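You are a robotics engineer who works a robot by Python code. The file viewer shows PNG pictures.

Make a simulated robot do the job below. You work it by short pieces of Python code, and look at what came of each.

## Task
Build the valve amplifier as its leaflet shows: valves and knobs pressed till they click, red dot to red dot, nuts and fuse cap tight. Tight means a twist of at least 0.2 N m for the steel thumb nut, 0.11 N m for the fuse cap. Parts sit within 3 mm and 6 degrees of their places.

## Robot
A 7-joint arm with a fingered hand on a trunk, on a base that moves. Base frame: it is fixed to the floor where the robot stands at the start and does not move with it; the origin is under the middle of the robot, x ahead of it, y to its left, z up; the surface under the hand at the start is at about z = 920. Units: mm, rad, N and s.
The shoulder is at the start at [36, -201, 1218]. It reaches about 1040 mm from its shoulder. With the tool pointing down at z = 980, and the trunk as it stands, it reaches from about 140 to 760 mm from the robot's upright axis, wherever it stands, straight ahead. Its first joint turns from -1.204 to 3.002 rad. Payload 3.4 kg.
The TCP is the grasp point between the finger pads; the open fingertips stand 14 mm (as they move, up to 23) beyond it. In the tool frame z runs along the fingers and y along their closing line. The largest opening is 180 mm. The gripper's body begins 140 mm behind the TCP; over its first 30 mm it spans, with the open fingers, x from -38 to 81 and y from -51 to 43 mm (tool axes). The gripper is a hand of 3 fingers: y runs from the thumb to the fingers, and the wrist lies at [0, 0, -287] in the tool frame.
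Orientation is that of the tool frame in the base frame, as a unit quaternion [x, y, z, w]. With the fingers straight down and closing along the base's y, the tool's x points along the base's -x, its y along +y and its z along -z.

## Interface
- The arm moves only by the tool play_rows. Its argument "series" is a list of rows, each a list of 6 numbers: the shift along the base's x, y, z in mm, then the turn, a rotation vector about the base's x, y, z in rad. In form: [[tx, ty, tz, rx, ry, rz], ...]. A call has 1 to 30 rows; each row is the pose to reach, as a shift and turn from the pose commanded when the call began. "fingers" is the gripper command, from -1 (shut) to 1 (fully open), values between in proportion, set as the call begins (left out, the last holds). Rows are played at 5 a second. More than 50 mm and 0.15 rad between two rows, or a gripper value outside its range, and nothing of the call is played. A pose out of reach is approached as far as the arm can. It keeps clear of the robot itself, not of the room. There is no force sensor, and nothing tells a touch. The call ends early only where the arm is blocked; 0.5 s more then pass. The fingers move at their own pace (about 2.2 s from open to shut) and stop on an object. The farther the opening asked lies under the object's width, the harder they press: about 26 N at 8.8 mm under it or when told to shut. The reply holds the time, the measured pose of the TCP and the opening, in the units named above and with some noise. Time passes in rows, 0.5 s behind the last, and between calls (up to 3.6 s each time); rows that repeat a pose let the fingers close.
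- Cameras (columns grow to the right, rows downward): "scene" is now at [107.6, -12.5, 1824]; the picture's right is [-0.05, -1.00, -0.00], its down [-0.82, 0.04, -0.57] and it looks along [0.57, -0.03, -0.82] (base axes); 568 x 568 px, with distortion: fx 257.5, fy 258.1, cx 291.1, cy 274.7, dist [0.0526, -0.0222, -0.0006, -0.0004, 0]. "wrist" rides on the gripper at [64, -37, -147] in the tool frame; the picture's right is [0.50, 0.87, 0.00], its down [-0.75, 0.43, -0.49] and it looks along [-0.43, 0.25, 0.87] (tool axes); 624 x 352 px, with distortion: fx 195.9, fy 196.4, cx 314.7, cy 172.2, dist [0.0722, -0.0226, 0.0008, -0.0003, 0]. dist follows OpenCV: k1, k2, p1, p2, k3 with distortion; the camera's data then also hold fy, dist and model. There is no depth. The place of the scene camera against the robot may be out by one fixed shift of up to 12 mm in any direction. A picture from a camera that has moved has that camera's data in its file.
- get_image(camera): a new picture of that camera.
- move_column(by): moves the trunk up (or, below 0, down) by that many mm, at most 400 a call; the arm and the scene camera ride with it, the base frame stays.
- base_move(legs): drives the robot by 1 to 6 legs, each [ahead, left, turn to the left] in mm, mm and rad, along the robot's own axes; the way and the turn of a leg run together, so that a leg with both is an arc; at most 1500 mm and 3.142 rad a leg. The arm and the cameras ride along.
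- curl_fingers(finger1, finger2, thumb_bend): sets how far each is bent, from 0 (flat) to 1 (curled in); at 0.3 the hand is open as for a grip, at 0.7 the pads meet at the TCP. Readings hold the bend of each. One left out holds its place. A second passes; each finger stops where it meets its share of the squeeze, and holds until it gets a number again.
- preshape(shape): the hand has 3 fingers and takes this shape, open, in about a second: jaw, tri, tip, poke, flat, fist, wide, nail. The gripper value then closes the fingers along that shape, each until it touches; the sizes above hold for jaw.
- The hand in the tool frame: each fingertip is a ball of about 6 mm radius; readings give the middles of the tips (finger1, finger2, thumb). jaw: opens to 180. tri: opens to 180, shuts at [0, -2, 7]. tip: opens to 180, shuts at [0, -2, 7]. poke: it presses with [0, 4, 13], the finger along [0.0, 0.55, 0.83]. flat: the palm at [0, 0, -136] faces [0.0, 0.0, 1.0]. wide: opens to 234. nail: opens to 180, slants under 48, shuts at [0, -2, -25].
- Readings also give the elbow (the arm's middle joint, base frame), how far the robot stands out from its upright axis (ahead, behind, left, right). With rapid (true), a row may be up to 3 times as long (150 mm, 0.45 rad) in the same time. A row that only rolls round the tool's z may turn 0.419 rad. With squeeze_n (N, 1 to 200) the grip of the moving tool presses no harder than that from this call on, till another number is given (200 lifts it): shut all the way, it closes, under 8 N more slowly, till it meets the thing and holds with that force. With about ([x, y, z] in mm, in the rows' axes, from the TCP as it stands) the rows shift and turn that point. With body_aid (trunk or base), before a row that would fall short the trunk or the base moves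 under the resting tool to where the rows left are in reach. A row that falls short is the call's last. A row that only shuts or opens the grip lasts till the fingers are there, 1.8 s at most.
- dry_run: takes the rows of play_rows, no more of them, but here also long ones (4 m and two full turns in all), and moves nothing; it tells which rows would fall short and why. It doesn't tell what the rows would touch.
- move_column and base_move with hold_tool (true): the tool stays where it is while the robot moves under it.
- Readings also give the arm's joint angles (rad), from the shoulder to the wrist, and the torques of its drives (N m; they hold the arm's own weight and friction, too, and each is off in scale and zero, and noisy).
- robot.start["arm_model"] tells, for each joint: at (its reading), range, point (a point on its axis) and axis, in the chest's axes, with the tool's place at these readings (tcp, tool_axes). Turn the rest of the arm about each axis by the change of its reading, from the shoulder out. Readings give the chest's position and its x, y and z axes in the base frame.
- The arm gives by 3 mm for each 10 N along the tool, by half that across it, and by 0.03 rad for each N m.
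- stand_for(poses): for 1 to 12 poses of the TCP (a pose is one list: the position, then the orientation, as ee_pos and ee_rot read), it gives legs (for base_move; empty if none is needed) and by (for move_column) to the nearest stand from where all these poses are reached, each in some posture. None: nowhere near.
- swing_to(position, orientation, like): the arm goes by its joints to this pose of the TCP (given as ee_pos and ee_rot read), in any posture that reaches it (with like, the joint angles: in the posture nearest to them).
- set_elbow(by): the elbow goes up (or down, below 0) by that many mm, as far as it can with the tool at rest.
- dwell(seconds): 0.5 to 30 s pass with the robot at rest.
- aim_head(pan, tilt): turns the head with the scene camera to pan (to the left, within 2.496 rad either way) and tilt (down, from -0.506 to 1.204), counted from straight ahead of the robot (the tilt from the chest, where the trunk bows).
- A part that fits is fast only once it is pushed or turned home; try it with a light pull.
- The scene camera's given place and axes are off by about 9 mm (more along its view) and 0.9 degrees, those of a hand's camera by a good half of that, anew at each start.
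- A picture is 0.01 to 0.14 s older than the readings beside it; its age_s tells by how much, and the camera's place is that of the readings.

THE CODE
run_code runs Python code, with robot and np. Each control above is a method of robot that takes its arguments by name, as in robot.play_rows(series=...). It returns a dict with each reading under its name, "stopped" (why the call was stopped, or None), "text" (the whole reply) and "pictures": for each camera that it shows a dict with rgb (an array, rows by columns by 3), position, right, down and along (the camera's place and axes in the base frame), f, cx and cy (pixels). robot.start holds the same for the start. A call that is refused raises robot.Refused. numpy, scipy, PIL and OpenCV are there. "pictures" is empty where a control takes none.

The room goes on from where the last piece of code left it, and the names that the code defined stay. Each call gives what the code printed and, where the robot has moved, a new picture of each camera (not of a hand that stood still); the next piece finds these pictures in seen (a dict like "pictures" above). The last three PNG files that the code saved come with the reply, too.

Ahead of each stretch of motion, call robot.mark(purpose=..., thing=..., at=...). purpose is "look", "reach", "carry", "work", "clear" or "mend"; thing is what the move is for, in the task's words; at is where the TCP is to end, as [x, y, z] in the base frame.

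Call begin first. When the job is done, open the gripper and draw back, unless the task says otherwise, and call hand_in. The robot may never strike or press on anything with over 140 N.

Request:
begin()

```text
The code runs in /workdir/runs/start0.
t: 0.0
ee_pos: [459.7, -195.6, 1217.7]
ee_rot: [0.0, 1.0, 0.001, -0.001]
width: 180.2
shape: jaw
bend: [0.3, 0.3, 0.3]
fingertips: [[82.9, 47.7, 6.9], [-83.4, 48.6, 7.2], [0.0, -96.6, 7.5]]
joint angles: [2.077, 0.827, -1.433, 1.632, -1.21, 2.011, 2.478]
joint torques: [19.03, -4.81, 9.05, -2.11, 0.71, -0.15, -0.03]
elbow: [287.7, -462.2, 1348.7]
trunk travel left (down, up): [-325.0, 217.0]
robot x, y, heading: [0.3, -0.7, -0.002]
stands out: [568.0, 256.0, 238.0, 546.0]
chest position: [18.9, -5.4, 1218.6]
chest axes: [[0.9985, 0.0002, -0.0552], [0.0, 1.0, 0.0044], [0.0552, -0.0044, 0.9985]]
head pan, tilt: [-0.052, 0.963]
at 0 s; pictures: scene, wrist
```

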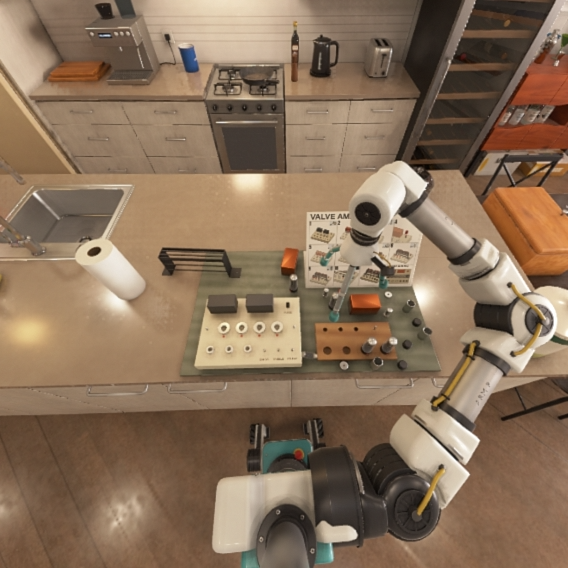

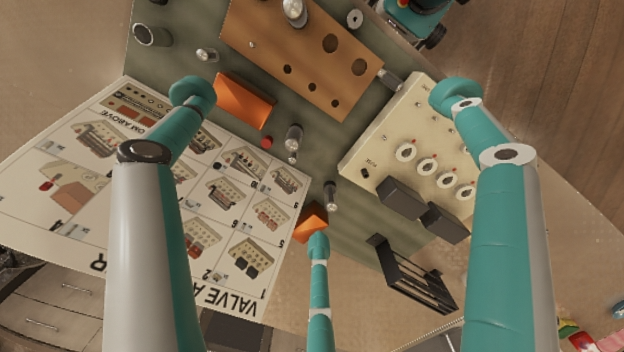

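```python
import numpy as np, cv2, json
from PIL import Image
print(robot.start.keys())
for k,v in robot.start.items():
    if k not in ('pictures','text'): print(k, v)
for c,p in robot.start['pictures'].items():
    print(c, {k:(v if k!='rgb' else v.shape) for k,v in p.items()})
def crop(img,box,scale,name):
    im=Image.fromarray(img).crop(box); im=im.resize((int(im.width*scale),int(im.height*scale)),Image.LANCZOS); im.save(name)
S0=robot.start['pictures']['scene']; W0=robot.start['pictures']['wrist']
crop(S0['rgb'],(150,190,450,390),4.5,'s0.png')
crop(W0['rgb'],(0,0,624,352),2.4,'w0.png')
```

```text
dict_keys(['stopped', 'text', 't', 'ee_pos', 'ee_rot', 'width', 'shape', 'bend', 'fingertips', 'joint angles', 'joint torques', 'elbow', 'trunk travel left (down, up)', 'robot x, y, heading', 'stands out', 'chest position', 'chest axes', 'head pan, tilt', 'pictures', 'arm_model'])
stopped None
t 0.0
ee_pos [459.7, -195.6, 1217.7]
ee_rot [0.0, 1.0, 0.001, -0.001]
width 180.2
shape jaw
bend [0.3, 0.3, 0.3]
fingertips [[82.9, 47.7, 6.9], [-83.4, 48.6, 7.2], [0.0, -96.6, 7.5]]
joint angles [2.077, 0.827, -1.433, 1.632, -1.21, 2.011, 2.478]
joint torques [19.03, -4.81, 9.05, -2.11, 0.71, -0.15, -0.03]
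elbow [287.7, -462.2, 1348.7]
trunk travel left (down, up) [-325.0, 217.0]
robot x, y, heading [0.3, -0.7, -0.002]
stands out [568.0, 256.0, 238.0, 546.0]
chest position [18.9, -5.4, 1218.6]
chest axes [[0.9985, 0.0002, -0.0552], [0.0, 1.0, 0.0044], [0.0552, -0.0044, 0.9985]]
head pan, tilt [-0.052, 0.963]
arm_model {'at': [2.07642, 0.82746, -1.43222, 1.63206, -1.20969, 2.01027, 2.47837], 'range': [[-1.15192, 2.96706], [-0.40143, 2.56563], [-2.56563, 2.56563], [0.03491, 2.51327], [-2.86234, 2.86234], [-2.00713, 2.00713], [-3.00197, 3.00197]], 'point': [[16.3, -120.6, 1.0], [16.3, -195.6, 1.3], [84.5, -280.4, 39.7], [262.0, -456.7, 144.6], [342.6, -397.6, 207.5], [419.0, -183.8, 313.2], [422.2, -184.2, 258.3]], 'axis': [[-0.0002, -1.0, 0.0044], [0.4869, -0.004, -0.8734], [0.591, -0.7349, 0.3328], [-0.5711, -0.0897, 0.816], [0.5325, 0.716, 0.4514], [-0.7862, 0.616, -0.0495], [0.0571, -0.0073, -0.9983]], 'slides': [False, False, False, False, False, False, False], 'tcp': [435.4, -185.9, 26.5], 'tool_axes': [[-0.9984, 0.0005, -0.0571], [0.0009, 1.0, -0.0073], [0.0571, -0.0073, -0.9983]]}
scene {'position': array([ 107.6,  -12.5, 1824. ]), 'right': array([-0.0516, -0.9987, -0.0043]), 'down': array([-0.8213,  0.0449, -0.5687]), 'along': array([ 0.5681, -0.0258, -0.8225]), 'f': 257.5, 'cx': 291.1, 'cy': 274.7, 'fy': 258.1, 'dist': array([ 0.0526, -0.0222, -0.0006, -0.0004,  0.    ]), 'model': 'radial', 'age_s': 0.122, 'rgb': (568, 568, 3)}
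wrist {'position': array([ 396.6, -233.1, 1365. ]), 'right': array([-4.986e-01,  8.669e-01,  7.000e-04]), 'down': array([0.7548, 0.4338, 0.4921]), 'along': array([ 0.4264,  0.2459, -0.8705]), 'f': 195.9, 'cx': 314.7, 'cy': 172.2, 'fy': 196.4, 'dist': array([ 0.0722, -0.0226,  0.0008, -0.0003,  0.    ]), 'model': 'radial', 'age_s': 0.116, 'rgb': (352, 624, 3)}
at 0 s; pictures: s0.png, w0.png
```

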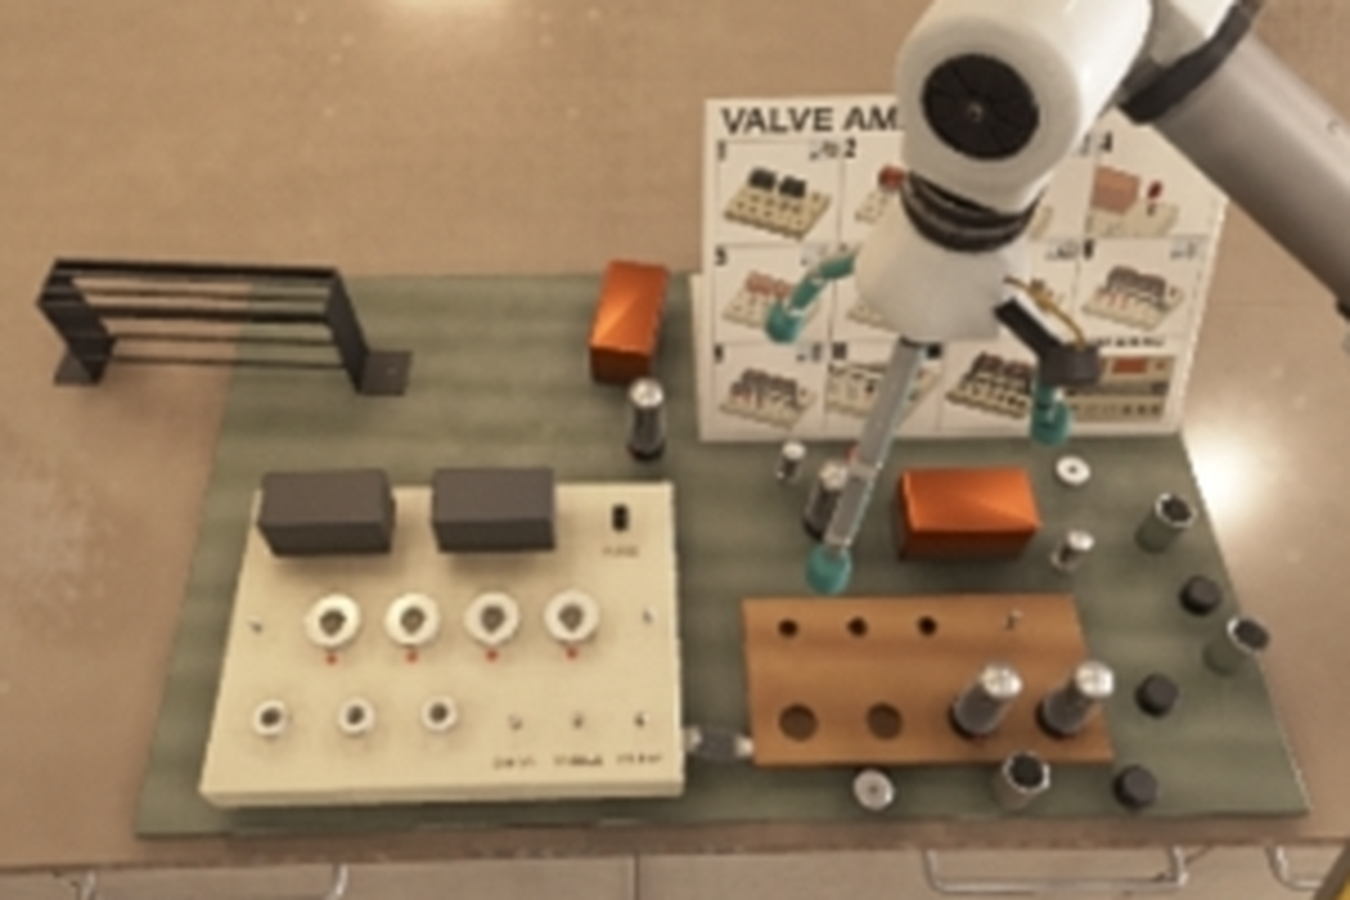

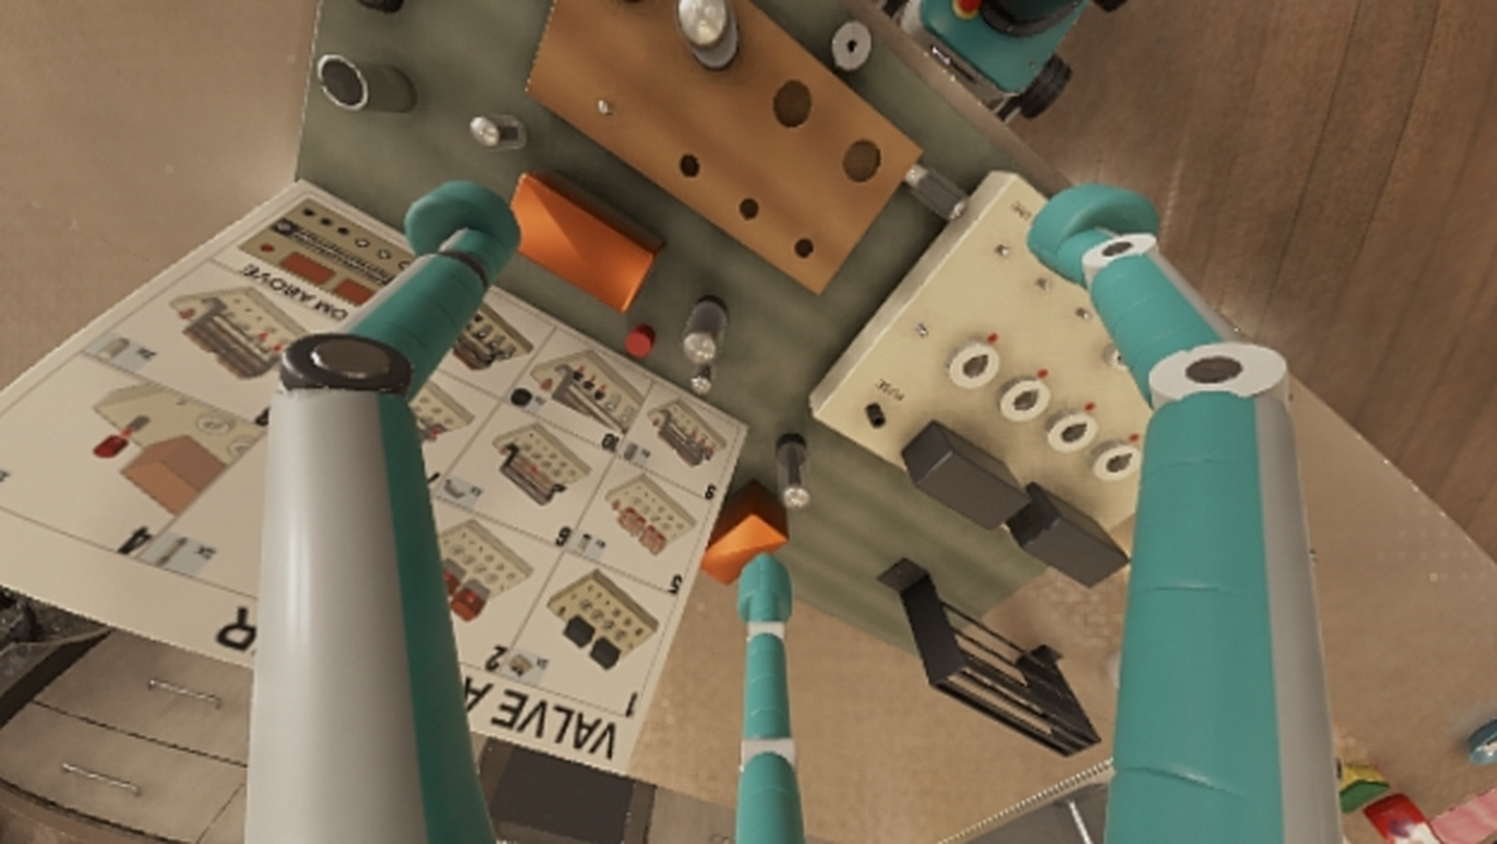

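```python
from scipy.spatial.transform import Rotation as Rot
np.set_printoptions(precision=2,suppress=True,linewidth=160)
def Kof(p): return np.array([[p['f'],0,p['cx']],[0,p['fy'],p['cy']],[0,0,1.]])
def Rof(p):
    M=np.array([p['right'],p['down'],p['along']],float); U,_,Vt=np.linalg.svd(M); return U@Vt
def ray(p,uv):
    n=cv2.undistortPointsIter(np.array([[uv]],float),Kof(p),np.array(p['dist'],float),None,None,(3,50,1e-9))[0,0]
    d=Rof(p).T@np.array([n[0],n[1],1.]); return np.array(p['position'],float),d/np.linalg.norm(d)
def onz(p,uv,z):
    o,d=ray(p,uv); return o+d*(z-o[2])/d[2]
def proj(p,P):
    P=np.atleast_2d(np.array(P,float)); c=(P-p['position'])@Rof(p).T
    uv,_=cv2.projectPoints(c,np.zeros(3),np.zeros(3),Kof(p),np.array(p['dist'],float)); return uv[:,0].squeeze()
def tri(obs):
    A=np.zeros((3,3));b=np.zeros(3);rs=[]
    for p,uv in obs:
        o,d=ray(p,uv);M=np.eye(3)-np.outer(d,d);A+=M;b+=M@o;rs.append((o,M))
    X=np.linalg.solve(A,b); return X,[round(float(np.linalg.norm(M@(X-o))),1) for o,M in rs]
s=lambda x,y:(150+x/4.5-0.5,190+y/4.5-0.5)
w=lambda x,y:(x/2.4-0.5,y/2.4-0.5)
pairs={'leaf BL':(s(700,440),w(748,428)),'leaf BR':(s(1180,432),w(302,181)),'leaf TL':(s(706,100),w(630,776)),
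'chassis back right':(s(672,483),w(812,402)),'chassis front right':(s(683,778),w(990,172)),
'rack back left':(s(742,600),w(822,293)),'rack back right':(s(1075,595),w(527,90)),'rack front left':(s(756,766),w(922,152)),
'sock4':(s(572,617),w(973,366)),'sock1':(s(333,621),w(1117,463)),'fuse holder':(s(620,515),w(876,414)),'nut front':(s(873,789),w(851,46)),
'hole1':(s(788,628),w(804,248)),'hole3':(s(928,625),w(689,166)),'bighole1':(s(797,721),w(861,160)),'bighole2':(s(884,721),w(792,104)),
'valve back top':(s(646,394),w(796,495)),'small valve top':(s(1079,542),w(484,128)),'pin':(s(1012,617),w(604,106))}
for k,(a,b) in pairs.items(): print(k,*tri([(S0,a),(W0,b)]))
import time
```

```text
leaf BL [657.29 -98.42 906.81] [14.6, 14.6]
leaf BR [ 514.98 -400.94 1133.16] [9.0, 9.0]
leaf TL [ 835.38 -101.46 1168.48] [3.9, 3.9]
chassis back right [574.95 -69.99 964.08] [20.5, 20.5]
chassis front right [338.77 -64.58 972.62] [14.7, 14.7]
rack back left [ 474.96 -120.49  962.63] [15.0, 15.0]
rack back right [ 437.96 -342.2  1058.79] [5.6, 5.6]
rack front left [ 349.41 -116.62  966.37] [11.2, 11.2]
sock4 [457.35  17.34 990.14] [12.0, 12.0]
sock1 [465.81 200.72 989.94] [10.1, 10.1]
fuse holder [541.76 -22.46 985.24] [14.7, 14.7]
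nut front [ 327.6  -197.09  980.76] [10.9, 10.9]
hole1 [ 449.74 -154.22  967.42] [14.2, 14.2]
hole3 [ 436.93 -254.91 1003.67] [12.4, 12.4]
bighole1 [ 376.8  -151.64  974.24] [13.5, 13.5]
bighole2 [ 372.49 -213.    986.31] [12.0, 12.0]
valve back top [651.66 -45.64 997.34] [12.8, 12.8]
small valve top [ 453.48 -333.41 1112.62] [6.4, 6.4]
pin [ 427.69 -304.58 1043.7 ] [10.9, 10.9]
at 0 s; pictures: none, as the robot has not moved
```

```python
for k,(a,b) in pairs.items():
    z=922 if 'leaf' in k else 950
    print(k,onz(S0,a,z),onz(W0,b,z))
for k,uv in {'matFL':s(137,835),'matFR':s(1308,808),'matBL':s(245,280),'chFLbottom':s(212,808),'chFRbottom':s(683,795)}.items(): print(k,onz(S0,uv,922))
from scipy.optimize import least_squares
BL=onz(S0,s(700,440),922);BR=onz(S0,s(1180,432),922);print(BL,BR,np.linalg.norm(BL-BR))
e=(BR-BL)/np.linalg.norm(BR-BL); o,d=ray(S0,s(706,100)); t=((BL-o)@e)/(d@e); print('TL',o+t*d)
BLw=onz(W0,w(748,428),922);BRw=onz(W0,w(302,181),922);e=(BRw-BLw)/np.linalg.norm(BRw-BLw); o,d=ray(W0,w(630,776)); t=((BLw-o)@e)/(d@e); print('TLw',BLw,BRw,o+t*d)
ims=[robot.get_image(camera='scene') for i in range(2)]
print(ims[0].keys(), ims[0]['text'])
print([ (i['pictures']['scene']['position'],i['t']) for i in ims] if 't' in ims[0] else None)
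```

```text
leaf BL [664.74 -94.94 922.  ] [ 632.97 -107.56  922.  ]
leaf BR [ 650.03 -530.65  922.  ] [ 608.74 -536.52  922.  ]
leaf TL [1115.34 -138.79  922.  ] [1369.49   65.52  922.  ]
chassis back right [605.24 -64.6  950.  ] [559.85 -74.95 950.  ]
chassis front right [356.03 -55.51 950.  ] [325.13 -66.77 950.  ]
rack back left [ 493.96 -113.77  950.  ] [ 464.77 -126.98  950.  ]
rack back right [ 484.96 -382.18  950.  ] [ 451.87 -389.02  950.  ]
rack front left [ 361.93 -110.33  950.  ] [ 339.95 -120.79  950.  ]
sock4 [486.67  24.15 950.  ] [452.17  35.47 950.  ]
sock1 [494.12 215.09 950.  ] [462.83 238.12 950.  ]
fuse holder [576.57 -18.33 950.  ] [539.24 -11.59 950.  ]
nut front [ 341.29 -194.09  950.  ] [ 315.95 -204.21  950.  ]
hole1 [ 468.23 -147.89  950.  ] [ 441.15 -161.13  950.  ]
hole3 [ 465.2  -259.43  950.  ] [ 435.54 -270.3   950.  ]
bighole1 [ 393.76 -145.18  950.  ] [ 366.53 -157.8   950.  ]
bighole2 [ 390.55 -210.99  950.  ] [ 363.15 -222.24  950.  ]
valve back top [699.14 -47.32 950.  ] [667.28 -26.07 950.  ]
small valve top [ 531.55 -398.18  950.  ] [ 490.42 -409.47  950.  ]
pin [ 468.69 -327.38  950.  ] [ 432.82 -339.26  950.  ]
matFL [346.58 348.84 922.  ]
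matFR [ 321.19 -518.63  922.  ]
matBL [877.67 345.62 922.  ]
chFLbottom [362.47 297.15 922.  ]
chFRbottom [351.51 -55.95 922.  ]
[664.74 -94.94 922.  ] [ 650.03 -530.65  922.  ] 435.95495842424003
TL [ 802.64  -99.6  1201.88]
TLw [ 632.97 -107.56  922.  ] [ 608.74 -536.52  922.  ] [ 778.75 -115.8  1190.99]
dict_keys(['stopped', 'text', 'taken', 'pictures']) taken
None
at 0 s; pictures: none, as the robot has not moved
```

```python
ws=[robot.get_image(camera='wrist')['pictures']['wrist'] for i in range(6)]
for p in ws: print(p['position'],np.round(p['along'],4).tolist(),p['age_s'])
st=np.array([p['rgb'] for p in ws],float); print('noise',st.std(0).mean())
print([i['pictures']['scene']['position'] for i in ims])
RD=np.array([[-1,0,0],[0,1,0],[0,0,-1.]])
def Rz(a): return Rot.from_rotvec([0,0,np.radians(a)]).as_matrix()
def Ry(a): return Rot.from_rotvec([0,np.radians(a),0]).as_matrix()
def Rx(a): return Rot.from_rotvec([np.radians(a),0,0]).as_matrix()
def down(yaw): return Rz(yaw)@RD
CMD={'p':np.array(robot.start['ee_pos'],float),'R':Rot.from_quat(robot.start['ee_rot']).as_matrix()}
def rows_for(poses):
    return [list(map(float,np.r_[np.array(p)-CMD['p'],Rot.from_matrix(R@CMD['R'].T).as_rotvec()])) for p,R in poses]
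Rl=Ry(-45)@down(-30)
for P in ([640,-230,1110],[632,-420,1110]):
    r=robot.dry_run(series=rows_for([(P,Rl)])); print(r['text'])
r=robot.dry_run(series=rows_for([([632,-420,1110],Rl),([640,-230,1110],Rl)])); print(r)
```

```text
[ 396.6 -233.1 1365. ] [0.4264, 0.2459, -0.8705] 0.116
[ 396.6 -233.1 1365. ] [0.4264, 0.2459, -0.8705] 0.116
[ 396.6 -233.1 1365. ] [0.4264, 0.2459, -0.8705] 0.116
[ 396.6 -233.1 1365. ] [0.4264, 0.2459, -0.8705] 0.116
[ 396.6 -233.1 1365. ] [0.4264, 0.2459, -0.8705] 0.116
[ 396.6 -233.1 1365. ] [0.4264, 0.2459, -0.8705] 0.116
noise 3.991988454830447
[array([ 107.6,  -12.5, 1824. ]), array([ 107.6,  -12.5, 1824. ])]
every row is in reach
fingertips at the last pose, as now bent (base frame): [[609.0, -147.0, 1072.0], [711.0, -230.0, 1174.0], [609.0, -313.0, 1072.0]]
every row is in reach
fingertips at the last pose, as now bent (base frame): [[601.0, -337.0, 1072.0], [703.0, -420.0, 1174.0], [601.0, -503.0, 1072.0]]
{'stopped': None, 'text': 'every row is in reach\nfingertips at the last pose, as now bent (base frame): [[609.0, -147.0, 1072.0], [711.0, -230.0, 1174.0], [609.0, -313.0, 1072.0]]', 'every row is in reach': '', 'fingertips at the last pose, as now bent (base frame)': [[609.0, -147.0, 1072.0], [711.0, -230.0, 1174.0], [609.0, -313.0, 1072.0]], 'pictures': {}}
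at 0 s; pictures: scene, wrist
```

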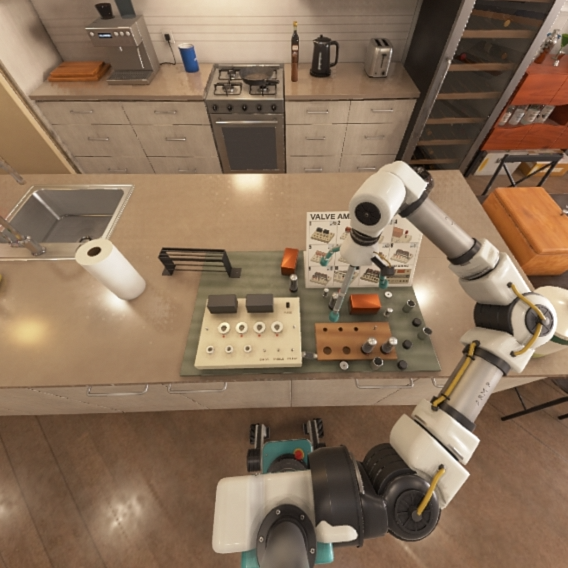

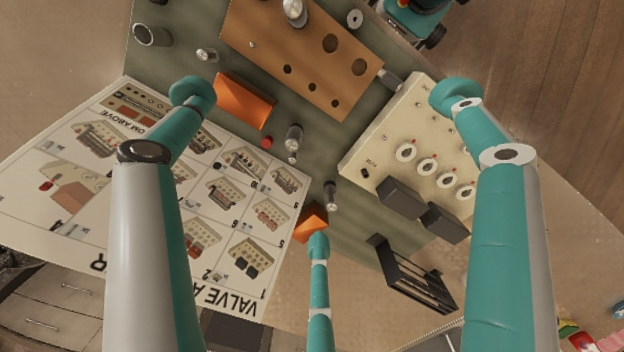

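```python
from scipy.spatial.transform import Slerp
import pickle
LOG=[]; PICS={}
LAST={'r':robot.start}
def pose_of(r): return np.array(r['ee_pos'],float),Rot.from_quat(r['ee_rot']).as_matrix()
def snap(name,cam='wrist',n=12):
    ps=[robot.get_image(camera=cam)['pictures'][cam] for i in range(n)]
    p=dict(ps[-1]); p['f32']=np.mean([q['rgb'] for q in ps],0).astype(np.float32); p['rgb']=np.clip(p['f32']+.5,0,255).astype(np.uint8)
    r=LAST['r']; p['read']={k:v for k,v in r.items() if k not in('pictures','text')}; p['cmd']=(CMD['p'].copy(),CMD['R'].copy())
    PICS[name]=p; return p
def brief(r):
    p,R=pose_of(r); e=Rot.from_matrix(R@CMD['R'].T).as_rotvec()
    print('t',r['t'],'stop',r['stopped'],'pos',p,'dp',p-CMD['p'],'drot(deg)',np.degrees(e),'w',r['width'],'bend',r['bend'])
    print('   tips',r['fingertips'],'q',r['joint angles'],'tau',r['joint torques'])
def path(wps,v=45.,wv=0.135,blend=30.,ease=True):
    # dense path through waypoints with rounded corners; returns row poses
    P=[CMD['p']]+[np.array(p,float) for p,_ in wps]; Rs=[CMD['R']]+[R for _,R in wps]
    seg=[]
    for i in range(len(P)-1):
        ang=Rot.from_matrix(Rs[i+1]@Rs[i].T).magnitude()
        seg.append(max(np.linalg.norm(P[i+1]-P[i])/v,ang/wv,1e-3))
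    T=np.r_[0,np.cumsum(seg)]; sl=Slerp(T,Rot.from_matrix(Rs)); P=np.array(P)
    def at(t):
        p=np.array([np.interp(t,T,P[:,k]) for k in range(3)])
        for i in range(1,len(P)-1):
            b=min(blend/v,seg[i-1]/2,seg[i]/2)
            if b>0 and abs(t-T[i])<b:
                va=(P[i]-P[i-1])/seg[i-1]; vb=(P[i+1]-P[i])/seg[i]; u=(t-T[i]+b)/(2*b)
                p=(1-u)**2*(P[i]-va*b)+2*u*(1-u)*P[i]+u*u*(P[i]+vb*b)
        return p,sl(t).as_matrix()
    L=T[-1]; n=max(1,int(np.ceil(L-1e-6)))
    st=np.ones(n)
    if ease and L>1.5:
        n=int(np.ceil(L+0.9)); st=np.ones(n); st[0]=st[-1]=0.55
    ts=np.clip(np.cumsum(st)/st.sum()*L,0,L)
    return [at(t) for t in ts]
def play(poses,quiet=False,**kw):
    while poses:
        ch,poses=poses[:30],poses[30:]
        r=robot.play_rows(series=rows_for(ch),**kw); LAST['r']=r
        CMD['p'],CMD['R']=np.array(ch[-1][0],float),ch[-1][1]
        LOG.append({k:v for k,v in r.items() if k!='pictures'})
        if r['stopped']: print('STOPPED',r['text']); break
    if not quiet: brief(r)
    return r
def go(wps,v=45.,wv=0.135,blend=30.,hold=0,**kw):
    ps=path(wps,v,wv,blend); return play(ps+[ps[-1]]*hold,**kw)
def show(p,name,box=None,scale=2.4,rot=0,gamma=1.0):
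    a=p['f32'] if 'f32' in p else p['rgb'].astype(np.float32)
    if box is not None: a=a[max(0,box[1]):box[3],max(0,box[0]):box[2]]
    a=cv2.resize(a,None,fx=scale,fy=scale,interpolation=cv2.INTER_CUBIC)
    a=(np.clip(a/255,0,1)**gamma*255).astype(np.uint8)
    if rot: a=np.ascontiguousarray(np.rot90(a,rot))
    Image.fromarray(a).save(name)
snap('w0');snap('s0','scene')
robot.mark(purpose='look',thing='leaflet',at=[628,-410,1110])
r=go([([628,-410,1110],Rl)])
p=snap('w1');snap('s1','scene'); show(p,'a.png',rot=2)
```

```text
t 2.9 stop None pos [ 626.1 -410.8 1112.8] dp [-1.9 -0.8  2.8] drot(deg) [0.   0.09 0.03] w 180.2 bend [0.3, 0.3, 0.3]
   tips [[82.9, 47.7, 6.9], [-83.4, 48.6, 7.2], [0.0, -96.6, 7.5]] q [1.909, 1.428, -1.567, 1.847, -1.792, 1.124, 2.562] tau [12.94, -5.98, 11.03, -0.25, 0.4, -0.54, -0.07]
at 3 s; pictures: scene, wrist, a.png
```

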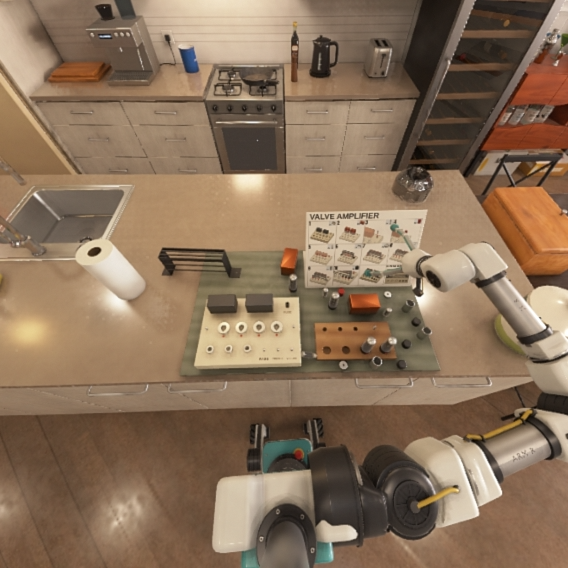

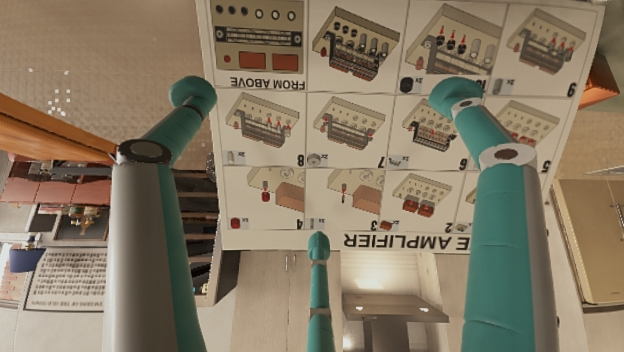

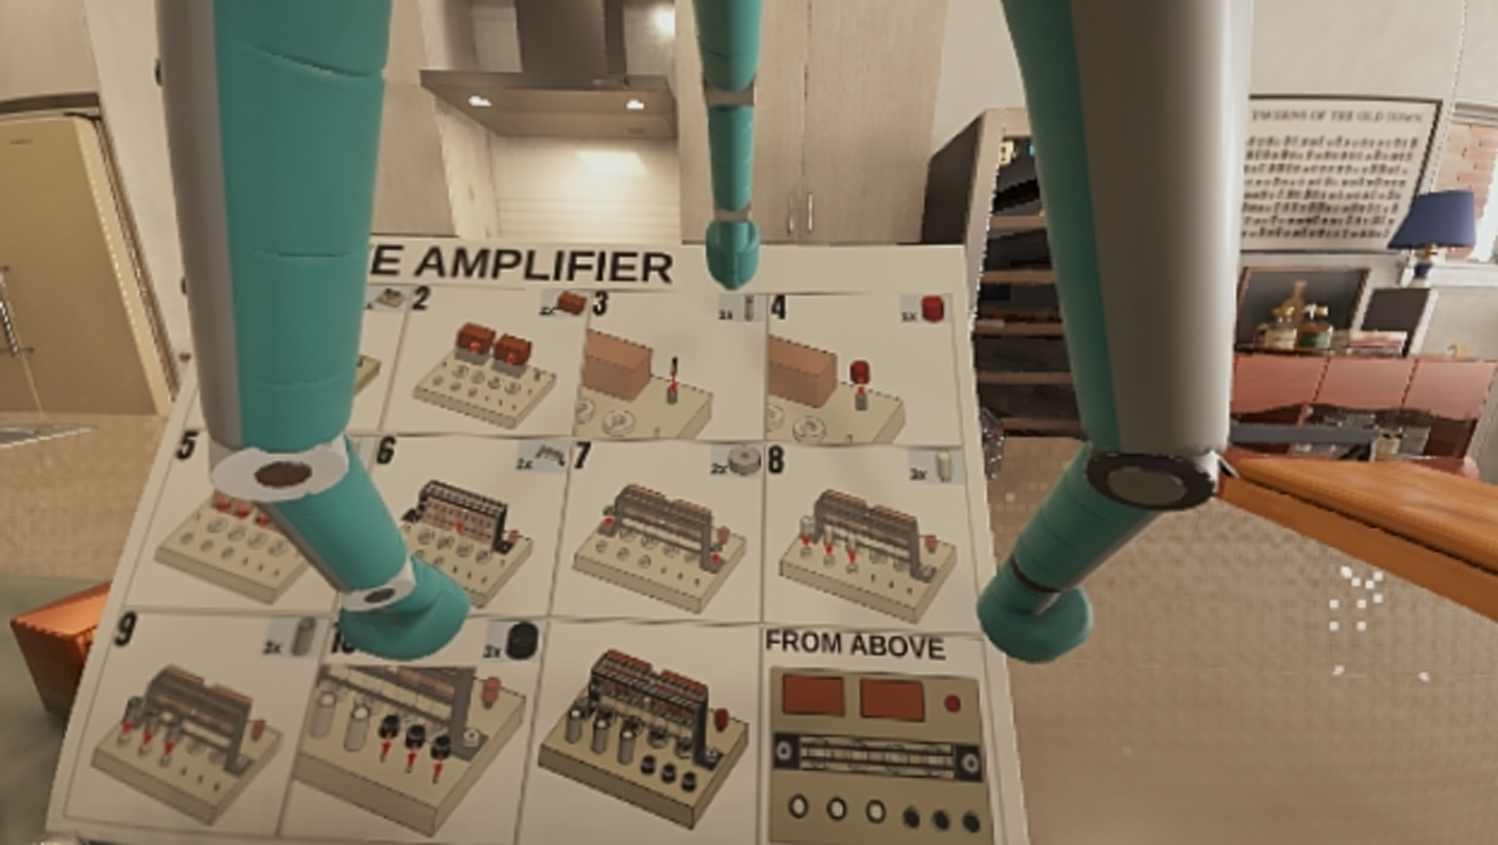

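```python
p=snap('w1',n=30); ps=snap('s1','scene',n=30)
def sharp(a,s=1.0,k=1.0): return a+k*(a-cv2.GaussianBlur(a,(0,0),s))
def show(p,name,box=None,scale=2.4,rot=0,gamma=1.0,k=0.6,grid=0):
    a=p['f32'] if 'f32' in p else p['rgb'].astype(np.float32)
    a=sharp(a,1.0,k)
    if box is None: box=(0,0,a.shape[1],a.shape[0])
    M=np.array([[scale,0,(0.5-box[0])*scale-0.5],[0,scale,(0.5-box[1])*scale-0.5]])
    a=cv2.warpAffine(a,M,(int((box[2]-box[0])*scale),int((box[3]-box[1])*scale)),flags=cv2.INTER_CUBIC)
    a=np.ascontiguousarray((np.clip(a/255,0,1)**gamma*255).astype(np.uint8))
    if grid:
        for x in range(int(np.ceil(box[0]/grid)*grid),box[2],grid):
            X=int(round((x+0.5-box[0])*scale-0.5)); cv2.line(a,(X,0),(X,8),(0,255,255),1); cv2.putText(a,str(x),(X-12,22),0,0.4,(0,255,255),1)
            for y in range(int(np.ceil(box[1]/grid)*grid),box[3],grid):
                Y=int(round((y+0.5-box[1])*scale-0.5)); cv2.circle(a,(X,Y),1,(0,255,255),-1)
        for y in range(int(np.ceil(box[1]/grid)*grid),box[3],grid):
            Y=int(round((y+0.5-box[1])*scale-0.5)); cv2.line(a,(0,Y),(8,Y),(0,255,255),1); cv2.putText(a,str(y),(10,Y+4),0,0.4,(0,255,255),1)
    if rot: a=np.ascontiguousarray(np.rot90(a,rot))
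    if name: Image.fromarray(a).save(name)
    return a
show(p,'a.png',(200,0,420,125),7,rot=2,gamma=0.8)
show(p,'b.png',(390,0,610,125),7,rot=2,gamma=0.8)
show(ps,'c.png',(270,235,450,385),8,gamma=0.8)
```

```text
at 3 s; pictures: a.png, b.png, c.png
```

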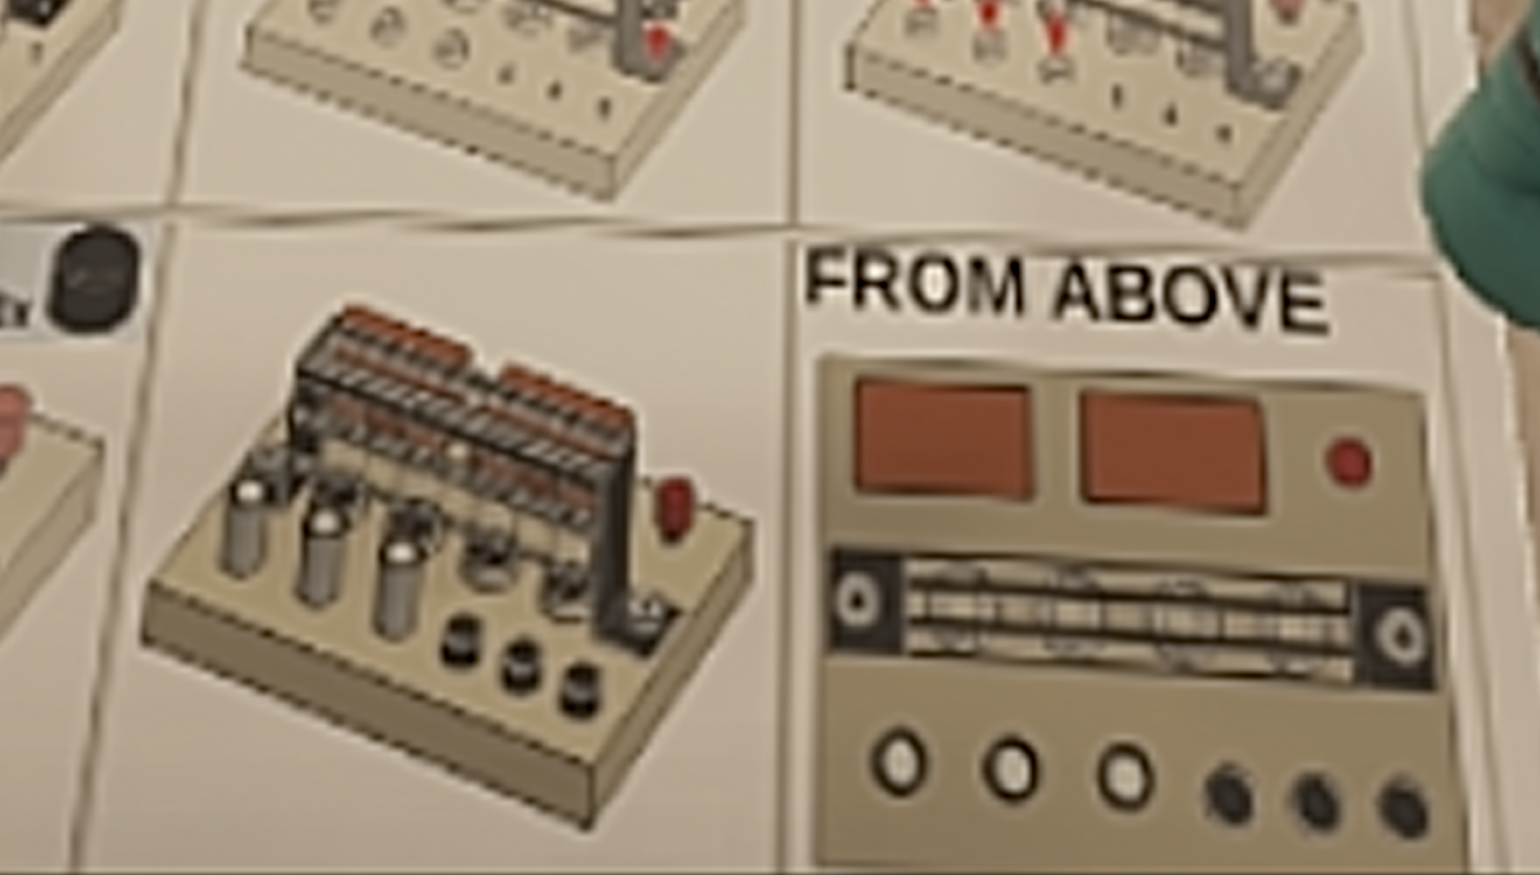

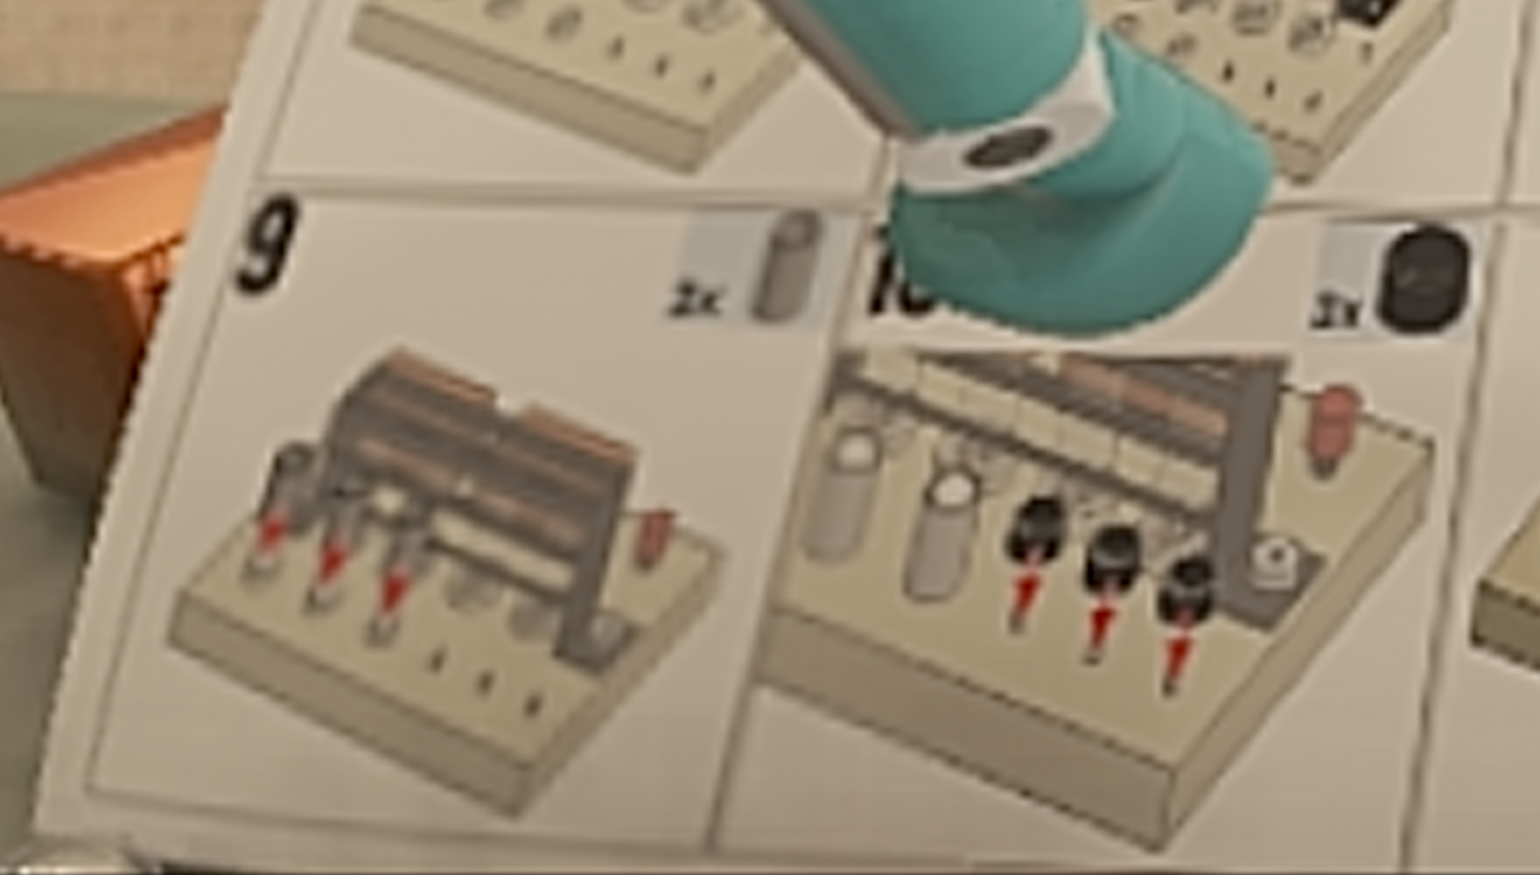

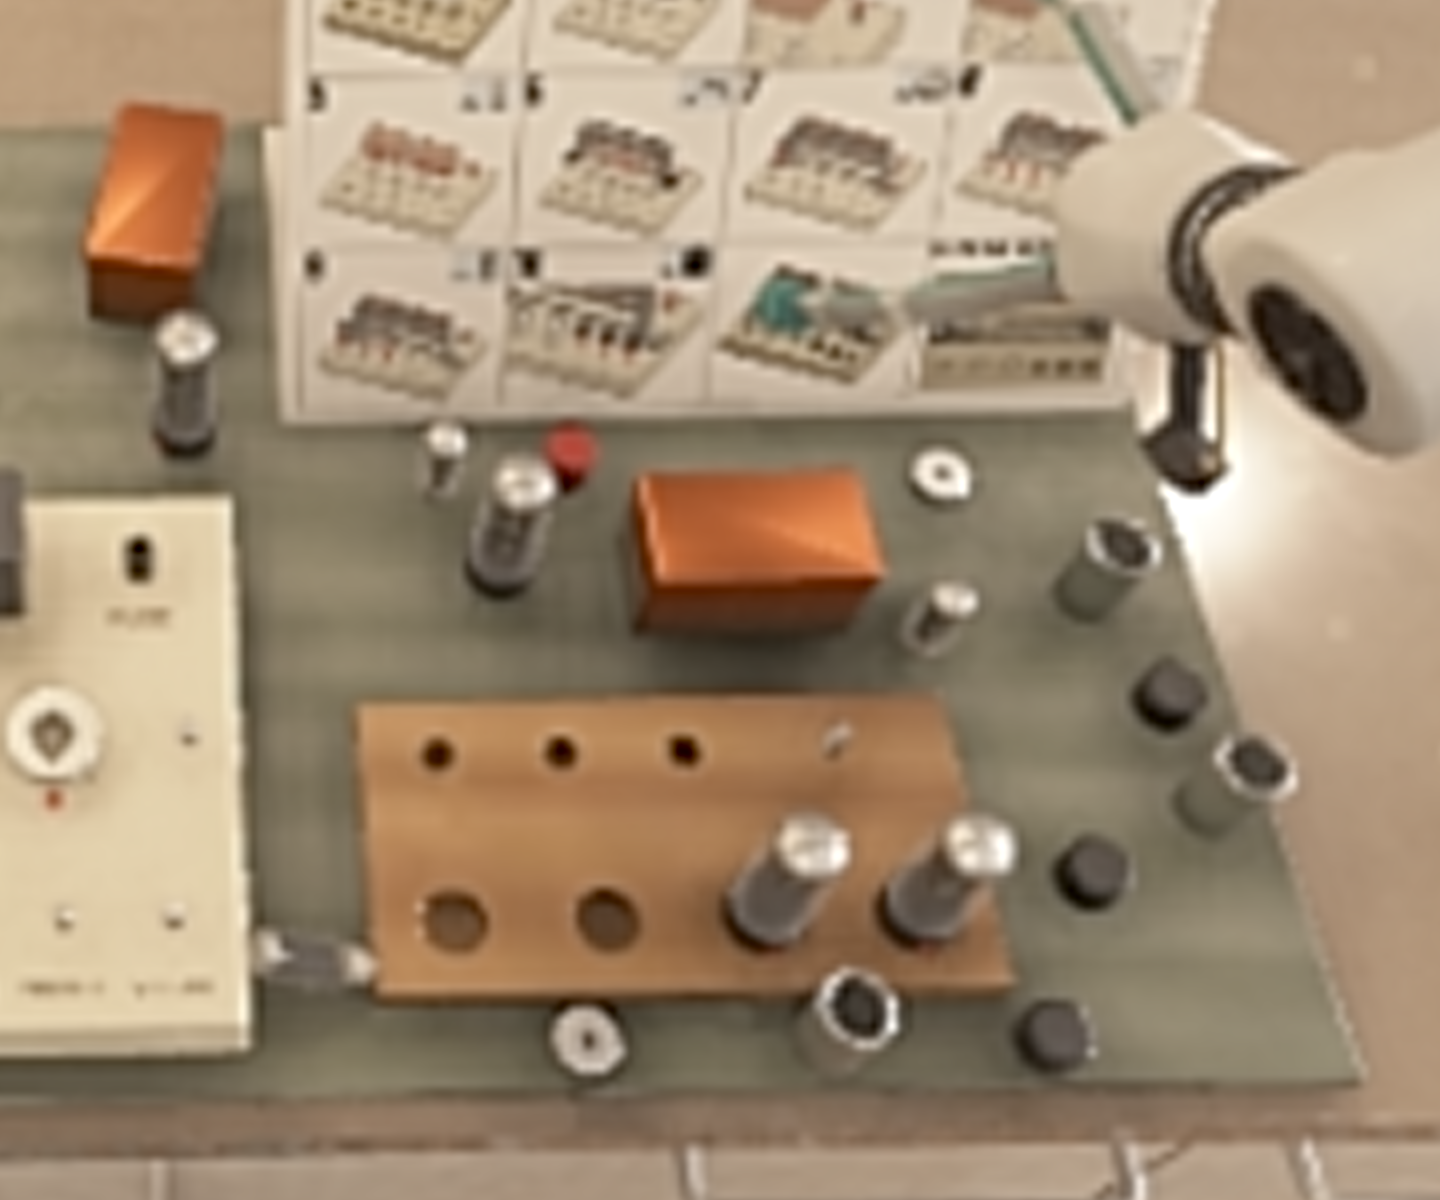

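```python
show(p,'a.png',(200,85,420,250),7,rot=2,gamma=0.8)
show(p,'b.png',(380,85,600,255),7,rot=2,gamma=0.8)
show(ps,'c.png',(150,235,330,385),8,gamma=0.9)
```

```text
at 3 s; pictures: a.png, b.png, c.png
```

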